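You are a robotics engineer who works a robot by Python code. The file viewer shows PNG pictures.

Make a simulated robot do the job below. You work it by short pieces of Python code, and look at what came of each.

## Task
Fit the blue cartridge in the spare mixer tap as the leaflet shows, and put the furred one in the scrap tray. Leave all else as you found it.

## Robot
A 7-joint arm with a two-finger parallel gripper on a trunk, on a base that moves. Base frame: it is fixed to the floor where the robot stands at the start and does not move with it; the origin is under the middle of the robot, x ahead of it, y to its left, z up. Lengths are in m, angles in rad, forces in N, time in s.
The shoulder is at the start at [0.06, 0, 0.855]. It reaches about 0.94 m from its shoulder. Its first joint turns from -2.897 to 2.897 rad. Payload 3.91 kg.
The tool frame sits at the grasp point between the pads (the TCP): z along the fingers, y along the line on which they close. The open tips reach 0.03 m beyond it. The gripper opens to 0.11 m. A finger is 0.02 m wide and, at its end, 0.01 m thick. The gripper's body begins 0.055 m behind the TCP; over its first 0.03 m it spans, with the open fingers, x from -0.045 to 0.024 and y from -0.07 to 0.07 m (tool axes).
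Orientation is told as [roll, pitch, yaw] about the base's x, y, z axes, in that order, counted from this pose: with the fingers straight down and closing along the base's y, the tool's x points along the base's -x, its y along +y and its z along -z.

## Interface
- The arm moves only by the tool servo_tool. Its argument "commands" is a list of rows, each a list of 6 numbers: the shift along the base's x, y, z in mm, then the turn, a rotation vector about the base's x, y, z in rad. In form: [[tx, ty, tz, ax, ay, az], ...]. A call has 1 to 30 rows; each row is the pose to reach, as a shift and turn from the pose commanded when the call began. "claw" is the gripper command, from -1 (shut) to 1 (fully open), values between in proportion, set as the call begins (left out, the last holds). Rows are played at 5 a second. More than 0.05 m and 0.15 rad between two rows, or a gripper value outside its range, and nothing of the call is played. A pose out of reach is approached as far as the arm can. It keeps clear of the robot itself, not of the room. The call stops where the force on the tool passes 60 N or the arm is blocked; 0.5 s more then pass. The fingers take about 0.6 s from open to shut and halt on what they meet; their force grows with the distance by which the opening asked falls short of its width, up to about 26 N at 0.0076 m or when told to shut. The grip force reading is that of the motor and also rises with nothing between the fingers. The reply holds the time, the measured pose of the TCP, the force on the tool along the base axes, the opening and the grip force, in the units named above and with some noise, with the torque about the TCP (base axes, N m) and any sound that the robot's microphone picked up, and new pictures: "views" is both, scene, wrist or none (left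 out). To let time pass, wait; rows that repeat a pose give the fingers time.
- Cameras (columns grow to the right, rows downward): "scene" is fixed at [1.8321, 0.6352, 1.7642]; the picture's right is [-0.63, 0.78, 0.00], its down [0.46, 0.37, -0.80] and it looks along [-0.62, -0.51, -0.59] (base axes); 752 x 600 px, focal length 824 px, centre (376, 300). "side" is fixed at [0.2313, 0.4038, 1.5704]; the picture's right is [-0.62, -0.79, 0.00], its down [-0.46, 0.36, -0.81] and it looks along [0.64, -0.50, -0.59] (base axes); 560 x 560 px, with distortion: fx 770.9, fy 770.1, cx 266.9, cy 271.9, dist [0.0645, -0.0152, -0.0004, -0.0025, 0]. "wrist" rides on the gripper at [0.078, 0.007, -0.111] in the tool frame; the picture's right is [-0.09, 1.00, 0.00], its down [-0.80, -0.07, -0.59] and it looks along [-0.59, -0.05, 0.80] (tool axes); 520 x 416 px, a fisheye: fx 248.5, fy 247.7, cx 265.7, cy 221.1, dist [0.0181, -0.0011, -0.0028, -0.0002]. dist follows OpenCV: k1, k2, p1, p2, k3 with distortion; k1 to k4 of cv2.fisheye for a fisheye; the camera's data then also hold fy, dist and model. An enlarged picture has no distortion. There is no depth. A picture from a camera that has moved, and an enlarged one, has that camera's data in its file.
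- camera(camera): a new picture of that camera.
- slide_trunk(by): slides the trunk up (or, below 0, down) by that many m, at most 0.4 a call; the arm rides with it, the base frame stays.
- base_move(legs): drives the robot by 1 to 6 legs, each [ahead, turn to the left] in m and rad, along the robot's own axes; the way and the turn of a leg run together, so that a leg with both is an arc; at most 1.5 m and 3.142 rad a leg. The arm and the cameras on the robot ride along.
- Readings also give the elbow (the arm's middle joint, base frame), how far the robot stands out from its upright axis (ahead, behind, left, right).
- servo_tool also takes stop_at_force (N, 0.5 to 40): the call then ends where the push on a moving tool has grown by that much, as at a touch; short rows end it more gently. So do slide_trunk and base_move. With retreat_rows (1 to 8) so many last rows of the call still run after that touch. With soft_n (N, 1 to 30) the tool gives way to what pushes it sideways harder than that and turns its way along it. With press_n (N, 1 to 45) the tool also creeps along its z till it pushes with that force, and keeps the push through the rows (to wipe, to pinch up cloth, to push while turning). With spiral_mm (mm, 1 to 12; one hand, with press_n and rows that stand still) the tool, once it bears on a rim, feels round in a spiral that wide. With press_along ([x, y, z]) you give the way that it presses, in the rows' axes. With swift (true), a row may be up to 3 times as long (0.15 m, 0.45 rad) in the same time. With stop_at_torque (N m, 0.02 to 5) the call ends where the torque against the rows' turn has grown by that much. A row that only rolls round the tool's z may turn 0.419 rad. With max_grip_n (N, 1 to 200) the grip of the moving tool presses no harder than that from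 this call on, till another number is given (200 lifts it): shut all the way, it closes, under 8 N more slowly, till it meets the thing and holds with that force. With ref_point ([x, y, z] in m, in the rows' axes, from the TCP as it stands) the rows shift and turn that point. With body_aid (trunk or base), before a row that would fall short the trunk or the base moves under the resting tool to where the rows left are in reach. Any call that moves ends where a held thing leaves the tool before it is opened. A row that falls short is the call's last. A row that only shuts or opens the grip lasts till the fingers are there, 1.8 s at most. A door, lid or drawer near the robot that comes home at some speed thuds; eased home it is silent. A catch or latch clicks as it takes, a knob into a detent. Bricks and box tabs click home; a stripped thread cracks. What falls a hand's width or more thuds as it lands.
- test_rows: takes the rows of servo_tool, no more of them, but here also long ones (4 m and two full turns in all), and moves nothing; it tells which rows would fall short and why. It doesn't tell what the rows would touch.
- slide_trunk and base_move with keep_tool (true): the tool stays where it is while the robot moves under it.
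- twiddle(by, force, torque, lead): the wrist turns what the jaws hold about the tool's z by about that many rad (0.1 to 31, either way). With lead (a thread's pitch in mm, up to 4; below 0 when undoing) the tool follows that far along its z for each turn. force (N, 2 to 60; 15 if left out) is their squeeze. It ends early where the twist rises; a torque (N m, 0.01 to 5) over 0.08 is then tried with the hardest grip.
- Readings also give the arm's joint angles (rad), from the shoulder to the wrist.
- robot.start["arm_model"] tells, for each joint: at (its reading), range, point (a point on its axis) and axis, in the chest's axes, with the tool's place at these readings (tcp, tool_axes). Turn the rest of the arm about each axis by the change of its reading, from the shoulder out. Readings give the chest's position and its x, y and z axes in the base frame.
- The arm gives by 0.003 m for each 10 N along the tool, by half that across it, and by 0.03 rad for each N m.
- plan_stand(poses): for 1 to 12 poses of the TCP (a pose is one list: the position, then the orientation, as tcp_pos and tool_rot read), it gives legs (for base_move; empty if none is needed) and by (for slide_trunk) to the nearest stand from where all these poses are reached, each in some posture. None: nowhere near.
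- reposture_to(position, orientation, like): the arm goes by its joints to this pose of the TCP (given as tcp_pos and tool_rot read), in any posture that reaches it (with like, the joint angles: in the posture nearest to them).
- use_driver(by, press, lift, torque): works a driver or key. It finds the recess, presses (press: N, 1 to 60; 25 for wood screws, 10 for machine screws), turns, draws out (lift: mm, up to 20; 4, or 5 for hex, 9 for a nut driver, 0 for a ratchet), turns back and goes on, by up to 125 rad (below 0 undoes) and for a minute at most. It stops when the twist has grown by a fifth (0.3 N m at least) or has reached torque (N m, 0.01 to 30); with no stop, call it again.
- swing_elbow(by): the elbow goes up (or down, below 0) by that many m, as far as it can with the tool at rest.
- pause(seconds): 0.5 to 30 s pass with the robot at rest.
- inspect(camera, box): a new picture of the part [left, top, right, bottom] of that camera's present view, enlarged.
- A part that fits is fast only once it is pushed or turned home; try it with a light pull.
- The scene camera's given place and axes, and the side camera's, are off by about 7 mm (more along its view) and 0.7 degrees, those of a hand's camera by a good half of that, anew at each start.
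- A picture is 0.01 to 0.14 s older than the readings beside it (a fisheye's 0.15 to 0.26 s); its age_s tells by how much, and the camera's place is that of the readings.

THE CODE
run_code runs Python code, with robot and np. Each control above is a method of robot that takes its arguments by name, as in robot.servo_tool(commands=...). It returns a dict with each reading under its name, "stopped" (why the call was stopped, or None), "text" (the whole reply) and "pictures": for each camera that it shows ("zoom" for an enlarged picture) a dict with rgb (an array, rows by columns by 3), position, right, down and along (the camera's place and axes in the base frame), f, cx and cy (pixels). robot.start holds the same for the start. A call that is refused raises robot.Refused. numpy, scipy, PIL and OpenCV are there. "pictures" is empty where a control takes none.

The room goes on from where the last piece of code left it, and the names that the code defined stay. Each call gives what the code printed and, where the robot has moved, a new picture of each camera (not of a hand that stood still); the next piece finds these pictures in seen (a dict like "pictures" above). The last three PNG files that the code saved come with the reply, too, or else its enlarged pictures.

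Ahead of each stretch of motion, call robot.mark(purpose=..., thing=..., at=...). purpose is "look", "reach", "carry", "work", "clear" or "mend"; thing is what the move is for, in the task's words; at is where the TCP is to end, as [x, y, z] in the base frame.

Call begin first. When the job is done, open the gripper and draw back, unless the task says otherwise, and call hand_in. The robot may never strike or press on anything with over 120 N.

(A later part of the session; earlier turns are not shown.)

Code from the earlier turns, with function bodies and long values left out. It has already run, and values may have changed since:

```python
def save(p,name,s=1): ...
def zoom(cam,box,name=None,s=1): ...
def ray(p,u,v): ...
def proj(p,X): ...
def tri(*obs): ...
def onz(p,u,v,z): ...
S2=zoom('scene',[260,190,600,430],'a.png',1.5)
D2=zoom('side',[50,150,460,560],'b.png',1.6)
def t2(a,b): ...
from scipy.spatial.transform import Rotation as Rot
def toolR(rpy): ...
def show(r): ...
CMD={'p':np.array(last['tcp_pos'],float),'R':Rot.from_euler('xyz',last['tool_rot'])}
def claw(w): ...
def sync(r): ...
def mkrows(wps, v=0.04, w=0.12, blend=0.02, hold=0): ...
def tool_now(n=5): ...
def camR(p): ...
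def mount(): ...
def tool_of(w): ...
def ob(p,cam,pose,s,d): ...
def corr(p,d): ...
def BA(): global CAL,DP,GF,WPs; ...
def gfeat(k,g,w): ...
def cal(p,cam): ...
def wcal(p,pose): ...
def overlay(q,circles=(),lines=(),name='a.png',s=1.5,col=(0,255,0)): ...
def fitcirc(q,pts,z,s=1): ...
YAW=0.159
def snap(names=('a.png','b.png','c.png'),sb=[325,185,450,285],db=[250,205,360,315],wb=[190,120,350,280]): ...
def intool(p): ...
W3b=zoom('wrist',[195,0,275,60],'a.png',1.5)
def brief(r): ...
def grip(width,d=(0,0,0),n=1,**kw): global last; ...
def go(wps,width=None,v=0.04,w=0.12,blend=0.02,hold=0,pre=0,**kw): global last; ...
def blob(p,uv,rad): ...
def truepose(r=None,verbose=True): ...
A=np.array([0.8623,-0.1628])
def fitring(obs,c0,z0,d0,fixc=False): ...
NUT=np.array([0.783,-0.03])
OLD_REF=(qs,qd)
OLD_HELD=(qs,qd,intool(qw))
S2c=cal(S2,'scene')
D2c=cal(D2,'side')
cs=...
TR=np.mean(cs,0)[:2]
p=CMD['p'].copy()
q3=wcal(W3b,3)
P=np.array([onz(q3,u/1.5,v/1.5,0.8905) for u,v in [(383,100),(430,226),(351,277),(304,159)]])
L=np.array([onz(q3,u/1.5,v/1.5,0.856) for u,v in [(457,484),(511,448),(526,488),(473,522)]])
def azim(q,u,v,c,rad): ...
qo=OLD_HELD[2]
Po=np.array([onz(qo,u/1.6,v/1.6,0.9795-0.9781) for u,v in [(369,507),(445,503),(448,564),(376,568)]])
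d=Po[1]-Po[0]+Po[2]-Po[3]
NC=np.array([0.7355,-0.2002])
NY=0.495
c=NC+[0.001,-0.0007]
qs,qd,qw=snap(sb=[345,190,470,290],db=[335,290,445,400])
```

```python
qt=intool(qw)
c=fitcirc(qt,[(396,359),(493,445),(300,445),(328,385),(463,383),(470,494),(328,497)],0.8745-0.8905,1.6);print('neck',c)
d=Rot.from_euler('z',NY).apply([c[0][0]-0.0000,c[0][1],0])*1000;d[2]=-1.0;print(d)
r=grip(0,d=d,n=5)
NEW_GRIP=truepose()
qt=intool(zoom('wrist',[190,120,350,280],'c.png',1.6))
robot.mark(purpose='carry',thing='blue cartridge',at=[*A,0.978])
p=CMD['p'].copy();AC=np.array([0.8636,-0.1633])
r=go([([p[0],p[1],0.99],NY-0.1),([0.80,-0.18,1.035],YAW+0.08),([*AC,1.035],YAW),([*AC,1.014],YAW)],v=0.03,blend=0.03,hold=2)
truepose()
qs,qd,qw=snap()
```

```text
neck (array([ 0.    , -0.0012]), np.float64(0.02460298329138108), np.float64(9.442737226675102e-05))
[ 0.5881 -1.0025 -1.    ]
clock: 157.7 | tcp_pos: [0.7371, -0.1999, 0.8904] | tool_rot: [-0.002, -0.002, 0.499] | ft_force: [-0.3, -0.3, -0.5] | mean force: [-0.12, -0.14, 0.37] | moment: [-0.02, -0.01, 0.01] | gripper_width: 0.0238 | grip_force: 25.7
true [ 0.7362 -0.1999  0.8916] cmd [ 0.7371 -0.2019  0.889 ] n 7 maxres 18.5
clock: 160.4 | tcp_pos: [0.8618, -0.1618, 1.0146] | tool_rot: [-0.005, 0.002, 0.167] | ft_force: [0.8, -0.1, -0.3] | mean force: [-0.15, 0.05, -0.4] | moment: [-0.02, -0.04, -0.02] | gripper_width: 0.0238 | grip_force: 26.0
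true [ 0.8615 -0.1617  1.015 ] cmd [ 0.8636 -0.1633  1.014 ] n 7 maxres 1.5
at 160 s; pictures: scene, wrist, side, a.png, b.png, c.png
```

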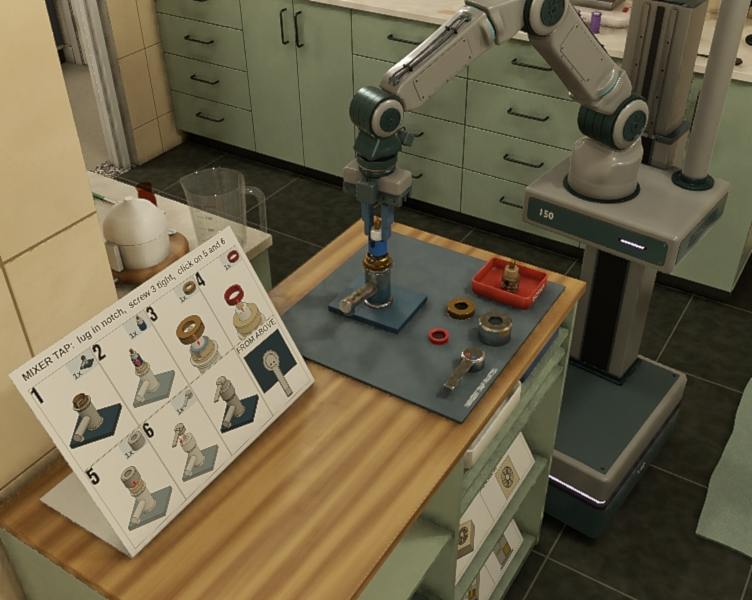

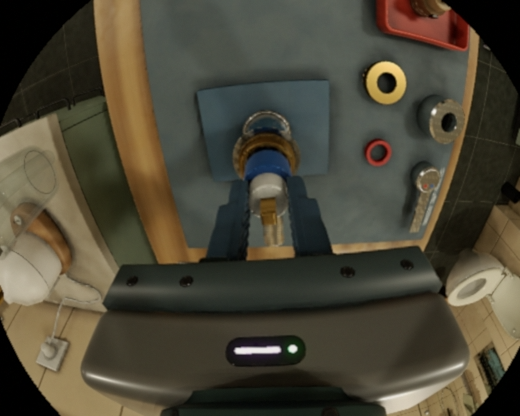

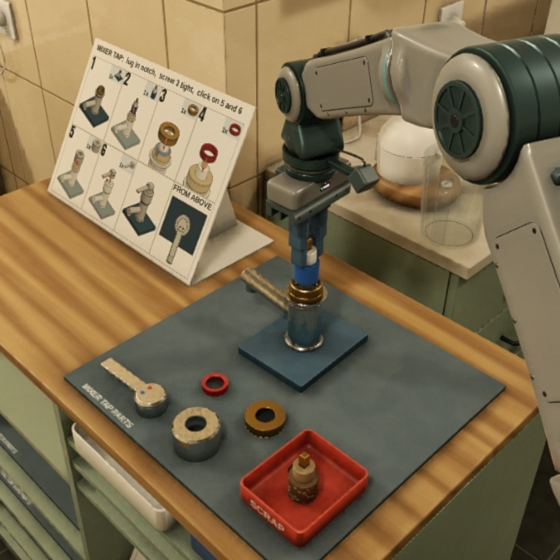

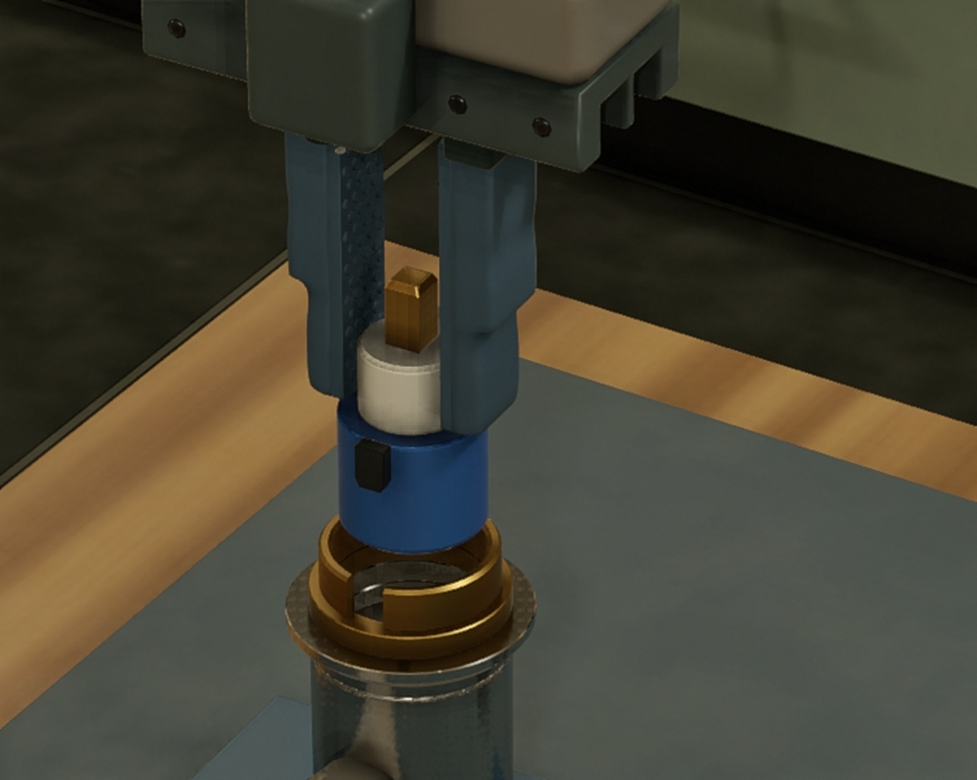

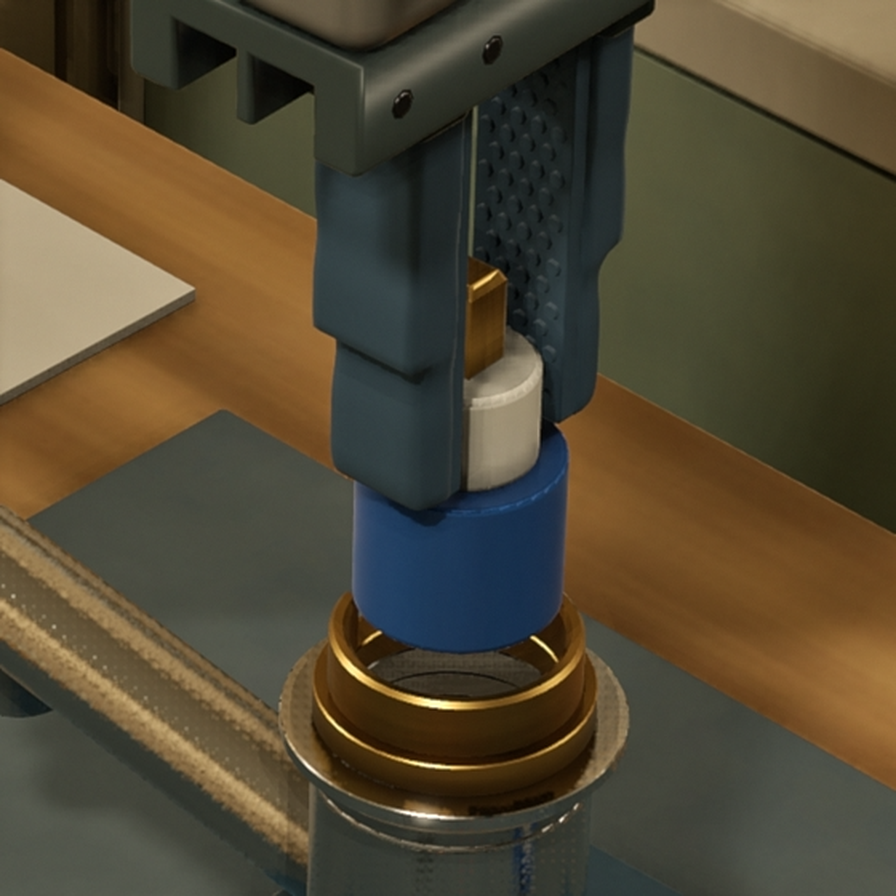

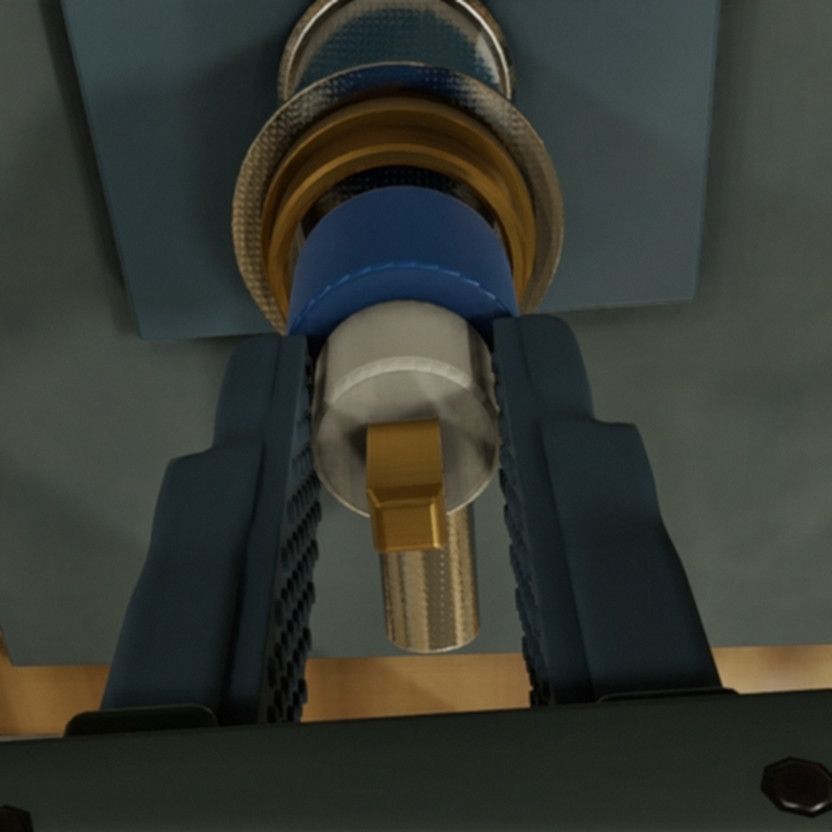

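```python
robot.mark(purpose='work',thing='blue cartridge',at=[*A,0.98])
c=CMD['p'][:2]+[0.0005,-0.0007]
r=go([([*c,1.011],YAW),([*c,0.974],YAW)],v=0.004,blend=0.001,stop_at_force=6)
truepose()
qs,qd,qw=snap()
```

```text
clock: 163.5 | tcp_pos: [0.8628, -0.1622, 0.9791] | tool_rot: [-0.005, 0.0, 0.167] | ft_force: [0.3, 0.8, 0.8] | moment: [0.0, 0.02, -0.03] | gripper_width: 0.0238 | grip_force: 25.8 | stopped in row 13: the force on the tool changed by as much as was asked; the commanded pose now lies on the row's line, as far along as the tool got
true [ 0.8627 -0.163   0.9802] cmd [ 0.8641 -0.164   0.9791] n 7 maxres 1.3
at 164 s; pictures: scene, wrist, side, a.png, b.png, c.png
```

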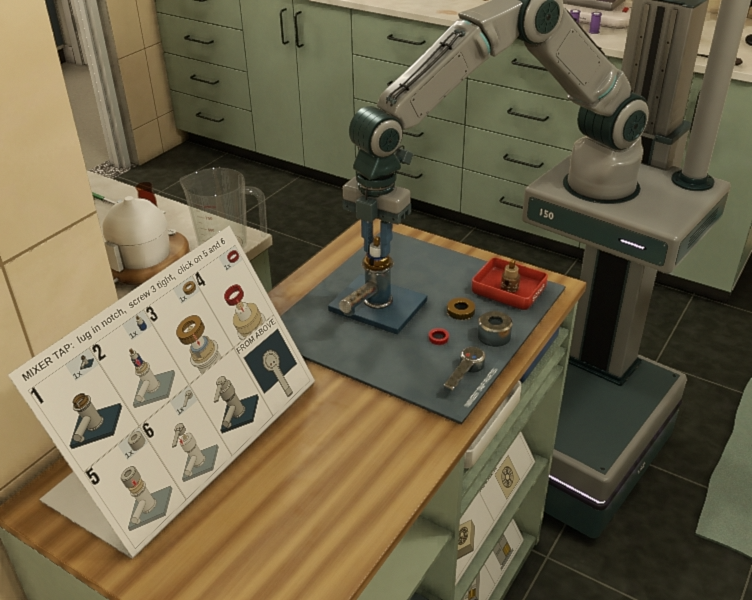

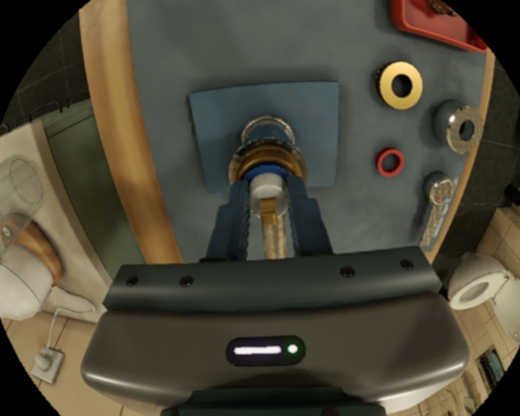

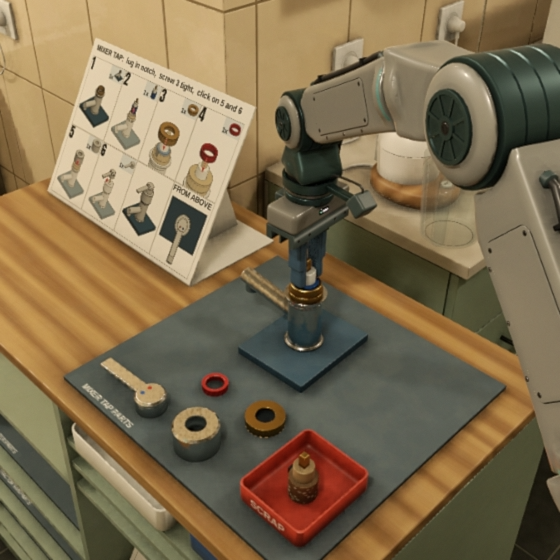

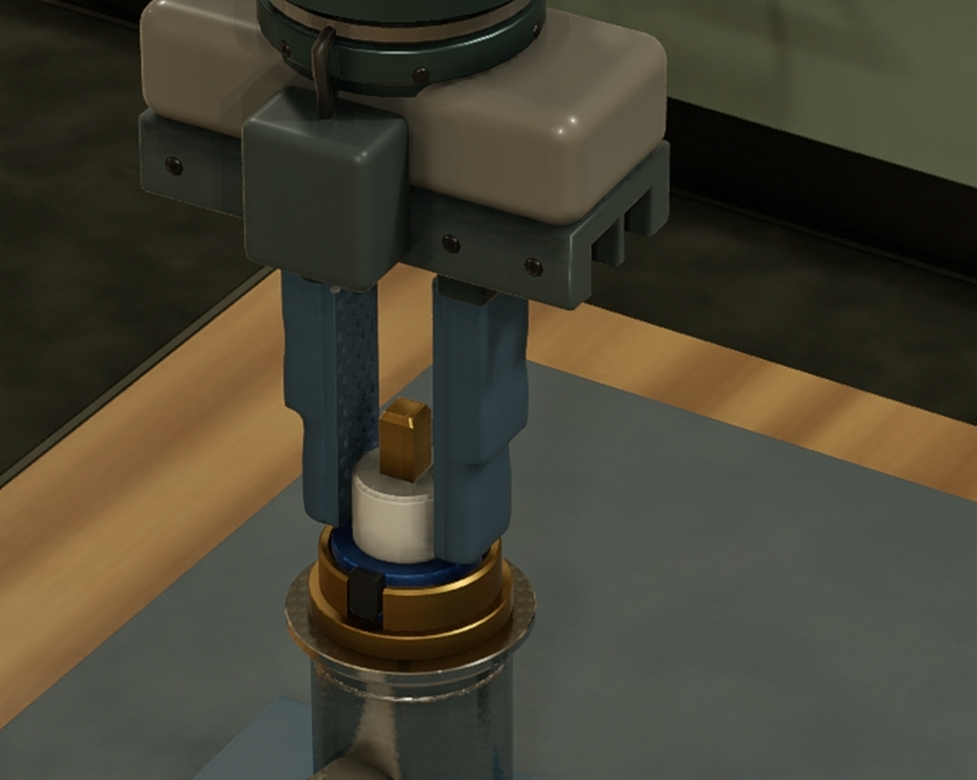

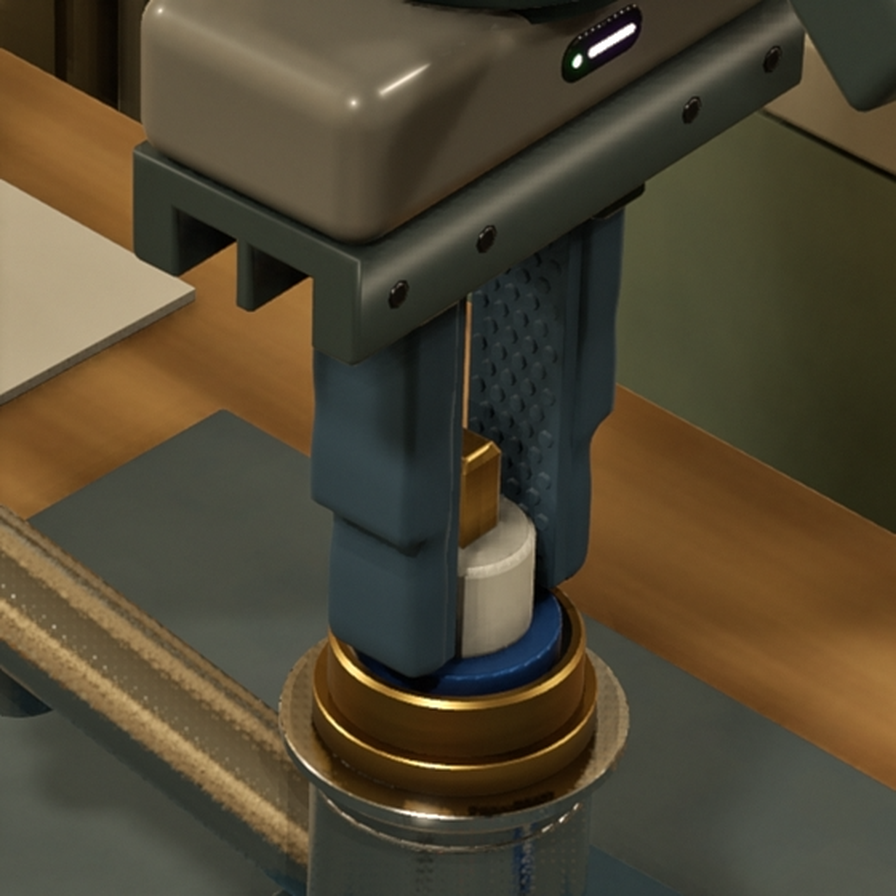

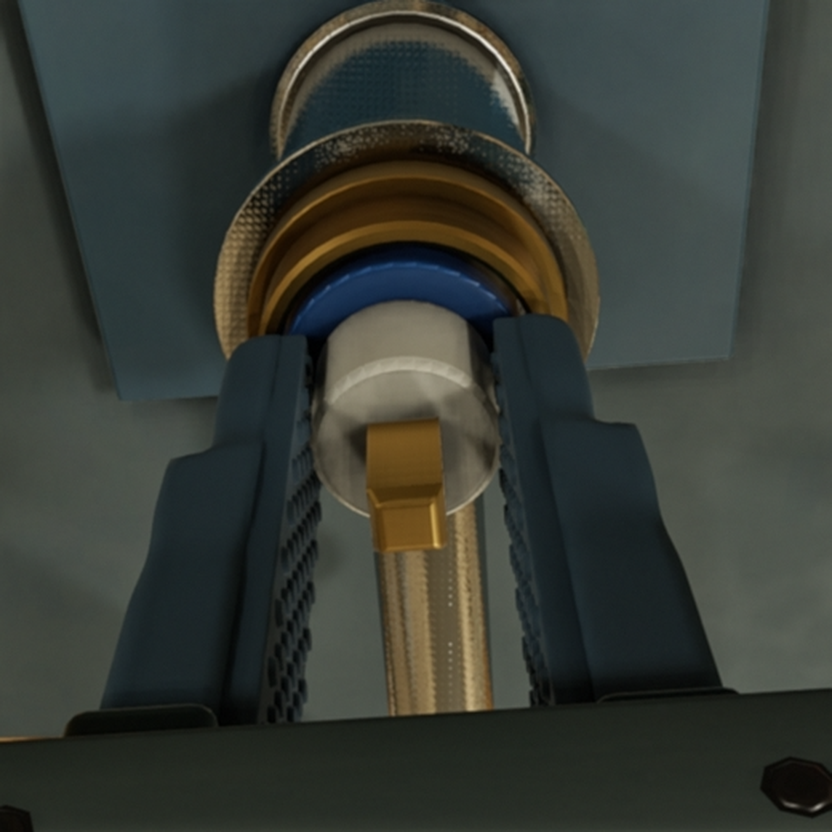

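```python
robot.mark(purpose='clear',thing='blue cartridge',at=[*A,1.035])
r=grip(0.045)
robot.mark(purpose='reach',thing='brass nut',at=[*NUT,0.86])
p=CMD['p'].copy();c=NUT+[-0.0003,-0.0005]
r=go([([p[0],p[1],1.04],YAW),([0.81,-0.07,1.02],YAW),([*c,0.94],YAW),([*c,0.8595],YAW)],width=0.064,v=0.035,blend=0.025,hold=2)
truepose()
qs=cal(zoom('scene',[325,205,450,305],'a.png',1.3),'scene')
qw=zoom('wrist',[190,120,350,280],'c.png',1.6)
```

```text
clock: 164.1 | tcp_pos: [0.8628, -0.1622, 0.9789] | tool_rot: [-0.004, 0.0, 0.157] | ft_force: [0.4, 0.2, 0.7] | mean force: [-0.22, -0.14, 0.1] | moment: [0.03, 0.0, 0.03] | gripper_width: 0.0448 | grip_force: 0.0
clock: 167.0 | tcp_pos: [0.7797, -0.0298, 0.8608] | tool_rot: [-0.004, 0.002, 0.157] | ft_force: [-0.9, 1.1, -0.4] | mean force: [0.69, -0.06, -0.41] | moment: [-0.01, -0.02, -0.01] | gripper_width: 0.0636 | grip_force: 0.0
true [ 0.7806 -0.0296  0.8612] cmd [ 0.7827 -0.0305  0.8595] n 6 maxres 0.7
at 167 s; pictures: scene, wrist, side, a.png, c.png
```

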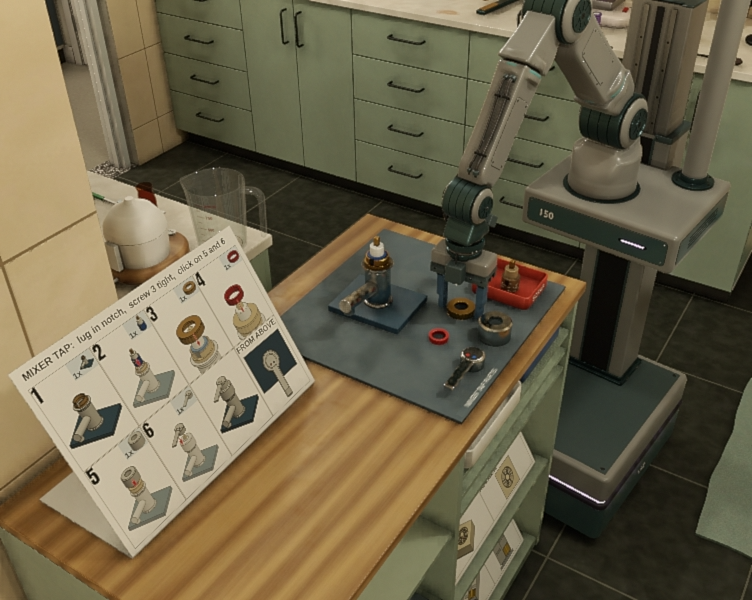

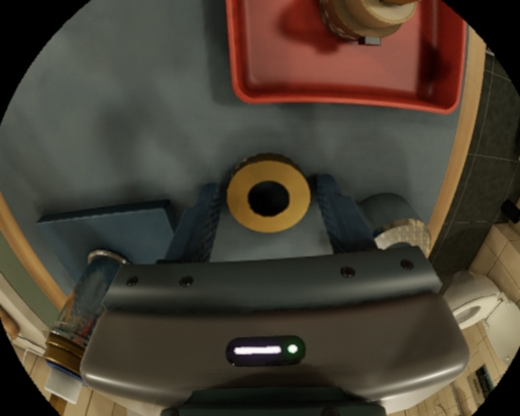

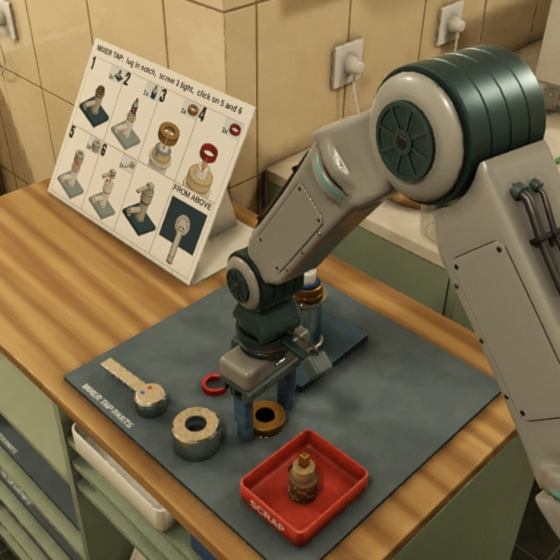

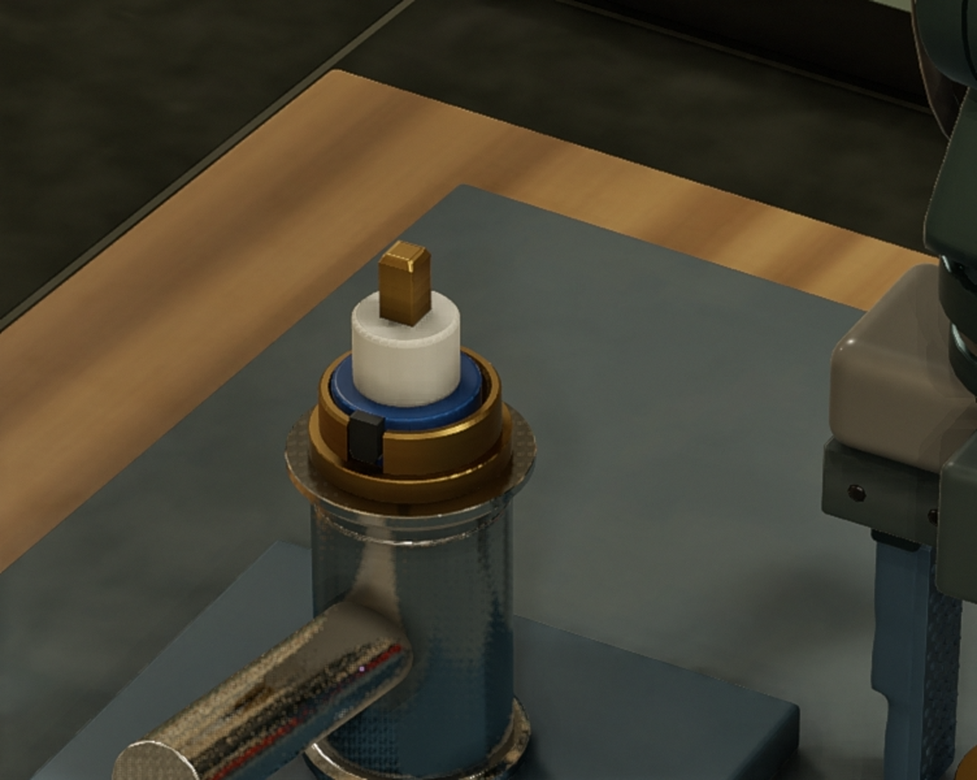

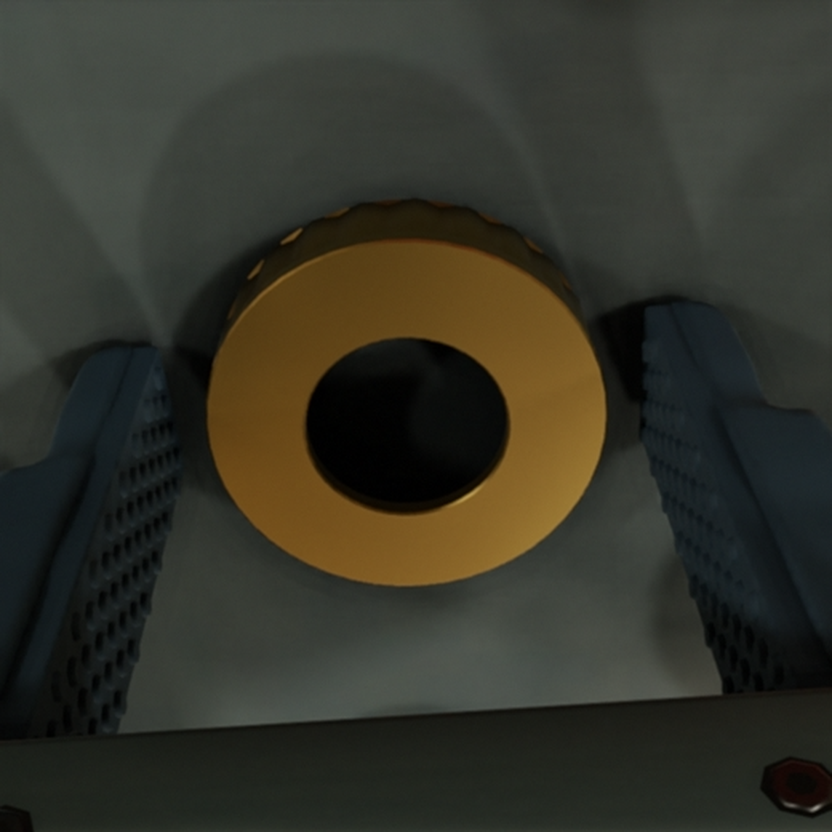

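```python
def fitD(q,pts,D,s=1.6,z0=-0.02):
    f=lambda z:fitcirc(q,pts,z,s)[1]-D
    from scipy.optimize import brentq
    z=brentq(f,z0-0.03,z0+0.03);return fitcirc(q,pts,z,s),z
qt=intool(qw)
c,z=fitD(qt,[(400,240),(606,413),(207,415),(260,293),(545,293),(560,527),(260,527),(408,586)],0.0511);print(c,z)
d=Rot.from_euler('z',YAW).apply([c[0][0],c[0][1],0])*1000;d[2]=-0.7;d=np.clip(d,-2,2);print(d)
r=grip(0,d=d,n=5)
truepose()
robot.mark(purpose='carry',thing='brass nut',at=[*A,0.974])
p=CMD['p'].copy();AC=np.array([0.8641,-0.1640])
r=go([([p[0],p[1],0.97],YAW),([0.82,-0.09,1.04],YAW),([*AC,1.04],YAW),([*AC,1.002],YAW)],v=0.03,blend=0.022,hold=2)
truepose()
qs,qd,qw=snap()
```

```text
(array([-0.0014,  0.0003]), np.float64(0.05109999999999999), np.float64(0.00033315927737758333)) -0.017099257643895745
[-1.3818  0.0476 -0.7   ]
clock: 168.1 | tcp_pos: [0.7804, -0.0298, 0.8595] | tool_rot: [-0.002, 0.002, 0.157] | ft_force: [-1.5, -0.5, -0.2] | mean force: [-0.03, -0.32, 0.47] | moment: [0.01, 0.0, 0.01] | gripper_width: 0.0505 | grip_force: 26.1
true [ 0.7796 -0.0288  0.8612] cmd [ 0.7813 -0.0305  0.8588] n 6 maxres 1.5
clock: 171.2 | tcp_pos: [0.8627, -0.1637, 1.0027] | tool_rot: [-0.004, 0.002, 0.157] | ft_force: [-0.5, -0.7, -0.5] | mean force: [-0.1, 0.16, -1.17] | moment: [-0.01, 0.0, 0.01] | gripper_width: 0.0505 | grip_force: 25.9
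true [ 0.862  -0.1633  1.0038] cmd [ 0.8641 -0.164   1.002 ] n 7 maxres 1.8
at 171 s; pictures: scene, wrist, side, a.png, b.png, c.png
```

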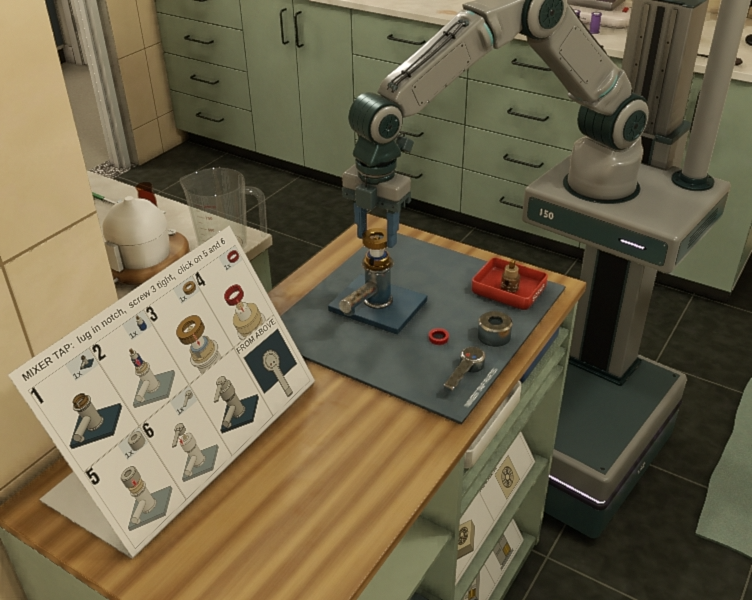

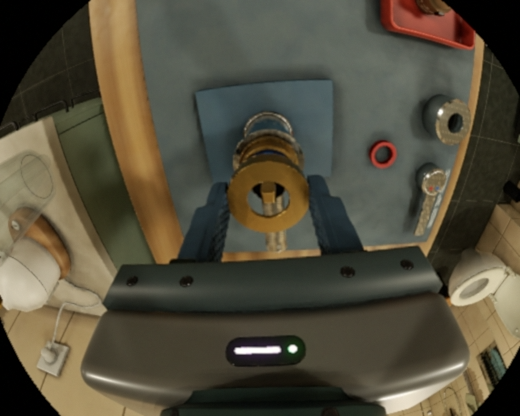

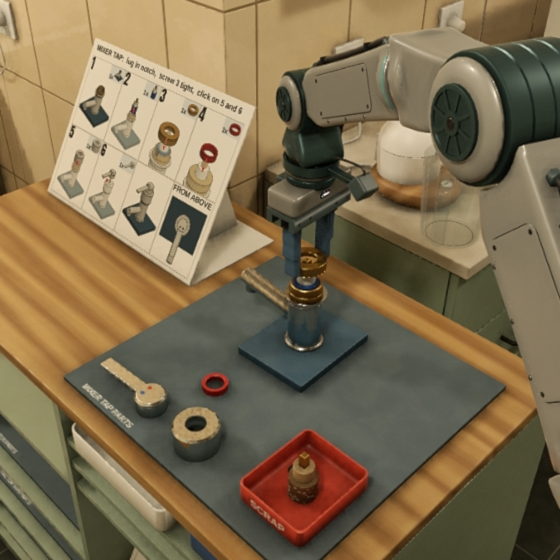

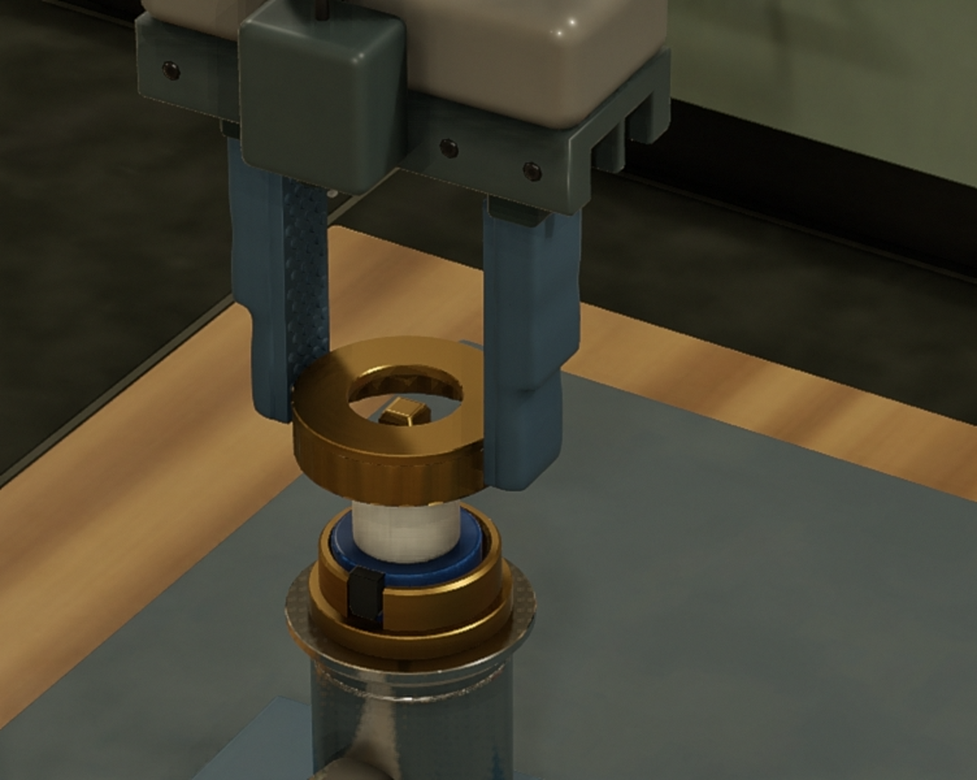

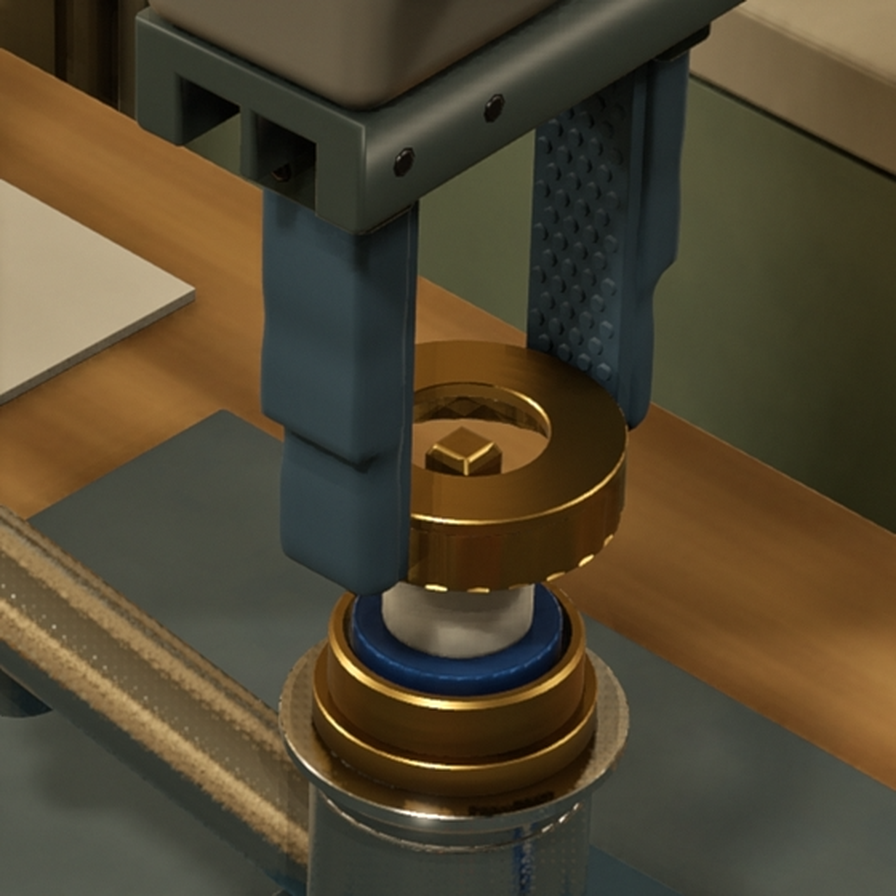

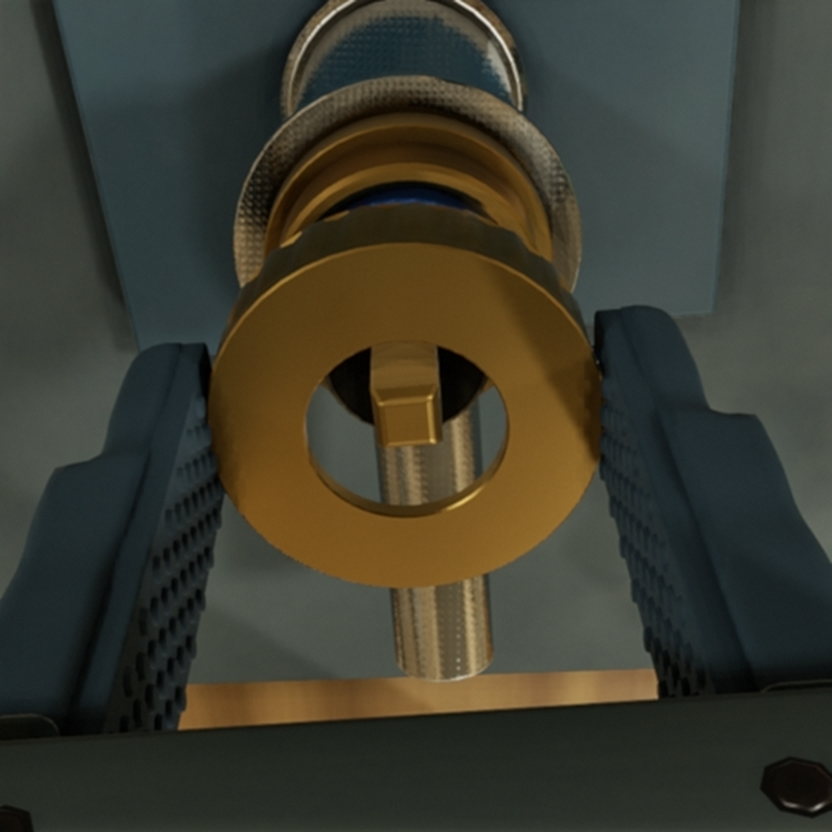

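```python
robot.mark(purpose='work',thing='brass nut',at=[*A,0.968])
c=CMD['p'][:2]+[0.0003,0.0003]
r=go([([*c,0.999],YAW),([*c,0.966],YAW)],v=0.0035,blend=0.001,stop_at_force=5)
truepose()
qs,qd,qw=snap()
```

```text
clock: 174.0 | tcp_pos: [0.8633, -0.1634, 0.9741] | tool_rot: [-0.002, 0.002, 0.157] | ft_force: [0.3, -0.8, 0.6] | moment: [0.03, 0.01, -0.04] | gripper_width: 0.0505 | grip_force: 26.3 | stopped in row 11: the force on the tool changed by as much as was asked; the commanded pose now lies on the row's line, as far along as the tool got
true [ 0.8621 -0.1626  0.9734] cmd [ 0.8644 -0.1637  0.9741] n 7 maxres 1.7
at 174 s; pictures: scene, wrist, side, a.png, b.png, c.png
```

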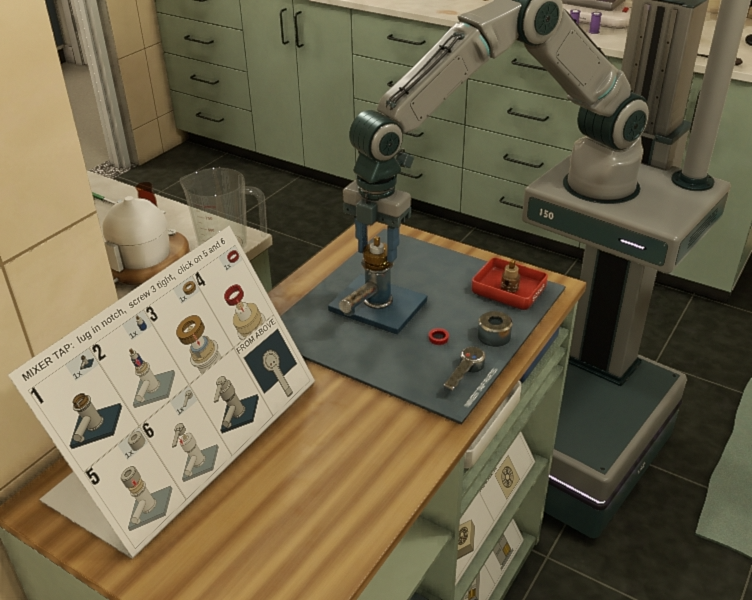

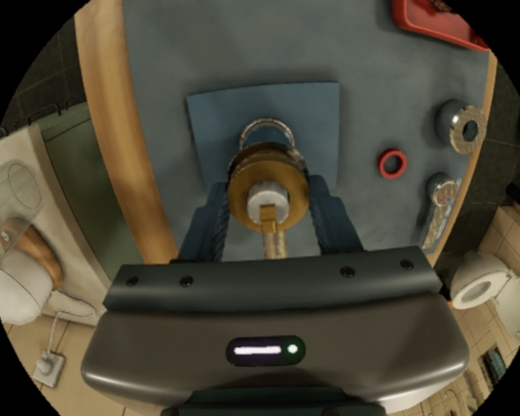

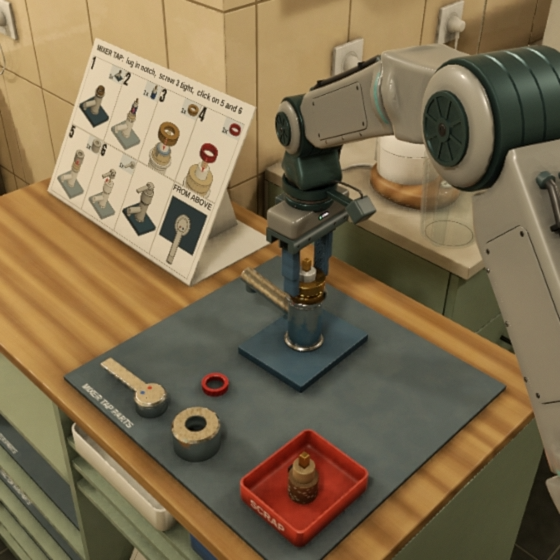

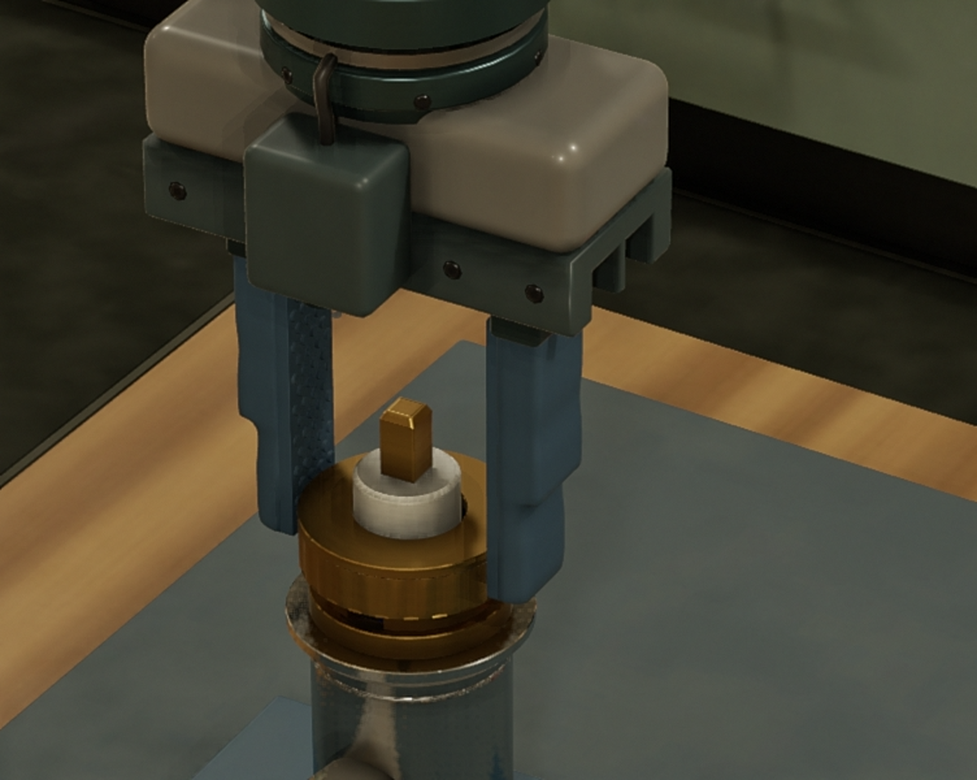

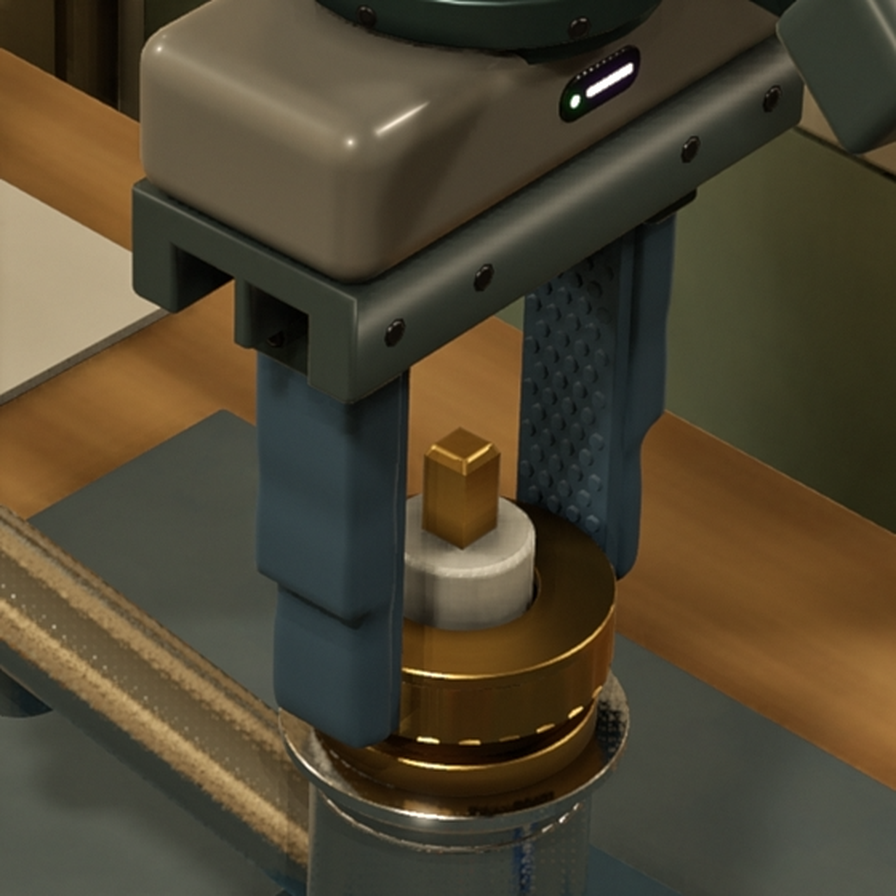

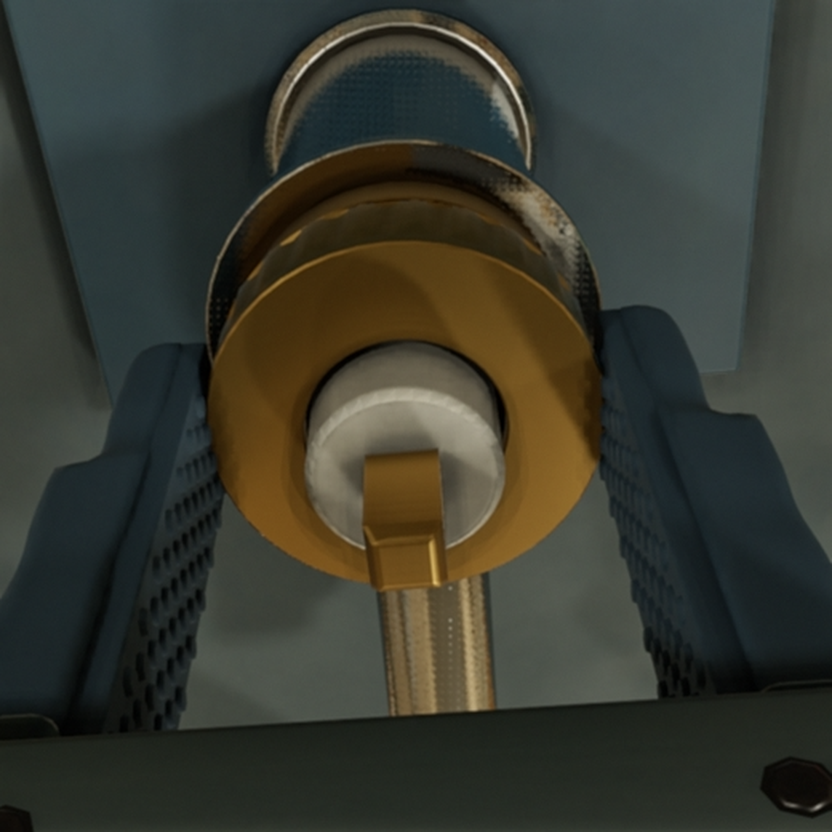

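```python
ang=np.cumsum([0.08,0.15]+[0.22]*11+[0.12,0.05])
r=robot.servo_tool(commands=[[0,0,0,0,0,-a] for a in ang],press_n=5,stop_at_torque=0.5);last=r;print(r['text'])
qs,qd,qw=snap()
```

```text
clock: 177.3
tcp_pos: [0.8643, -0.1643, 0.9738]
tool_rot: [-0.003, 0.001, -2.656]
ft_force: [2.0, -0.7, 3.2]
moment: [0.06, 0.09, 0.03]
gripper_width: 0.0505
grip_force: 25.9
joint angles: [-0.091, 0.789, -0.62, 1.388, 0.48, 1.119, 2.061]
elbow: [0.5813, 0.0045, 1.2985]
joints allow a turn about the tool's z of: [1.222, -5.934]
trunk travel left (down, up): [-0.5, 0.11]
robot x, y, heading: [0.2283, 0.0001, 0.007]
stands out: [0.732, 0.25, 0.258, 0.258]
chest position: [0.2291, 0.0006, 1.0544]
chest axes: [[1.0, 0.0032, 0.0001], [-0.0032, 1.0, 0.0001], [-0.0001, -0.0001, 1.0]]
at 177 s; pictures: scene, wrist, side, a.png, b.png, c.png
```

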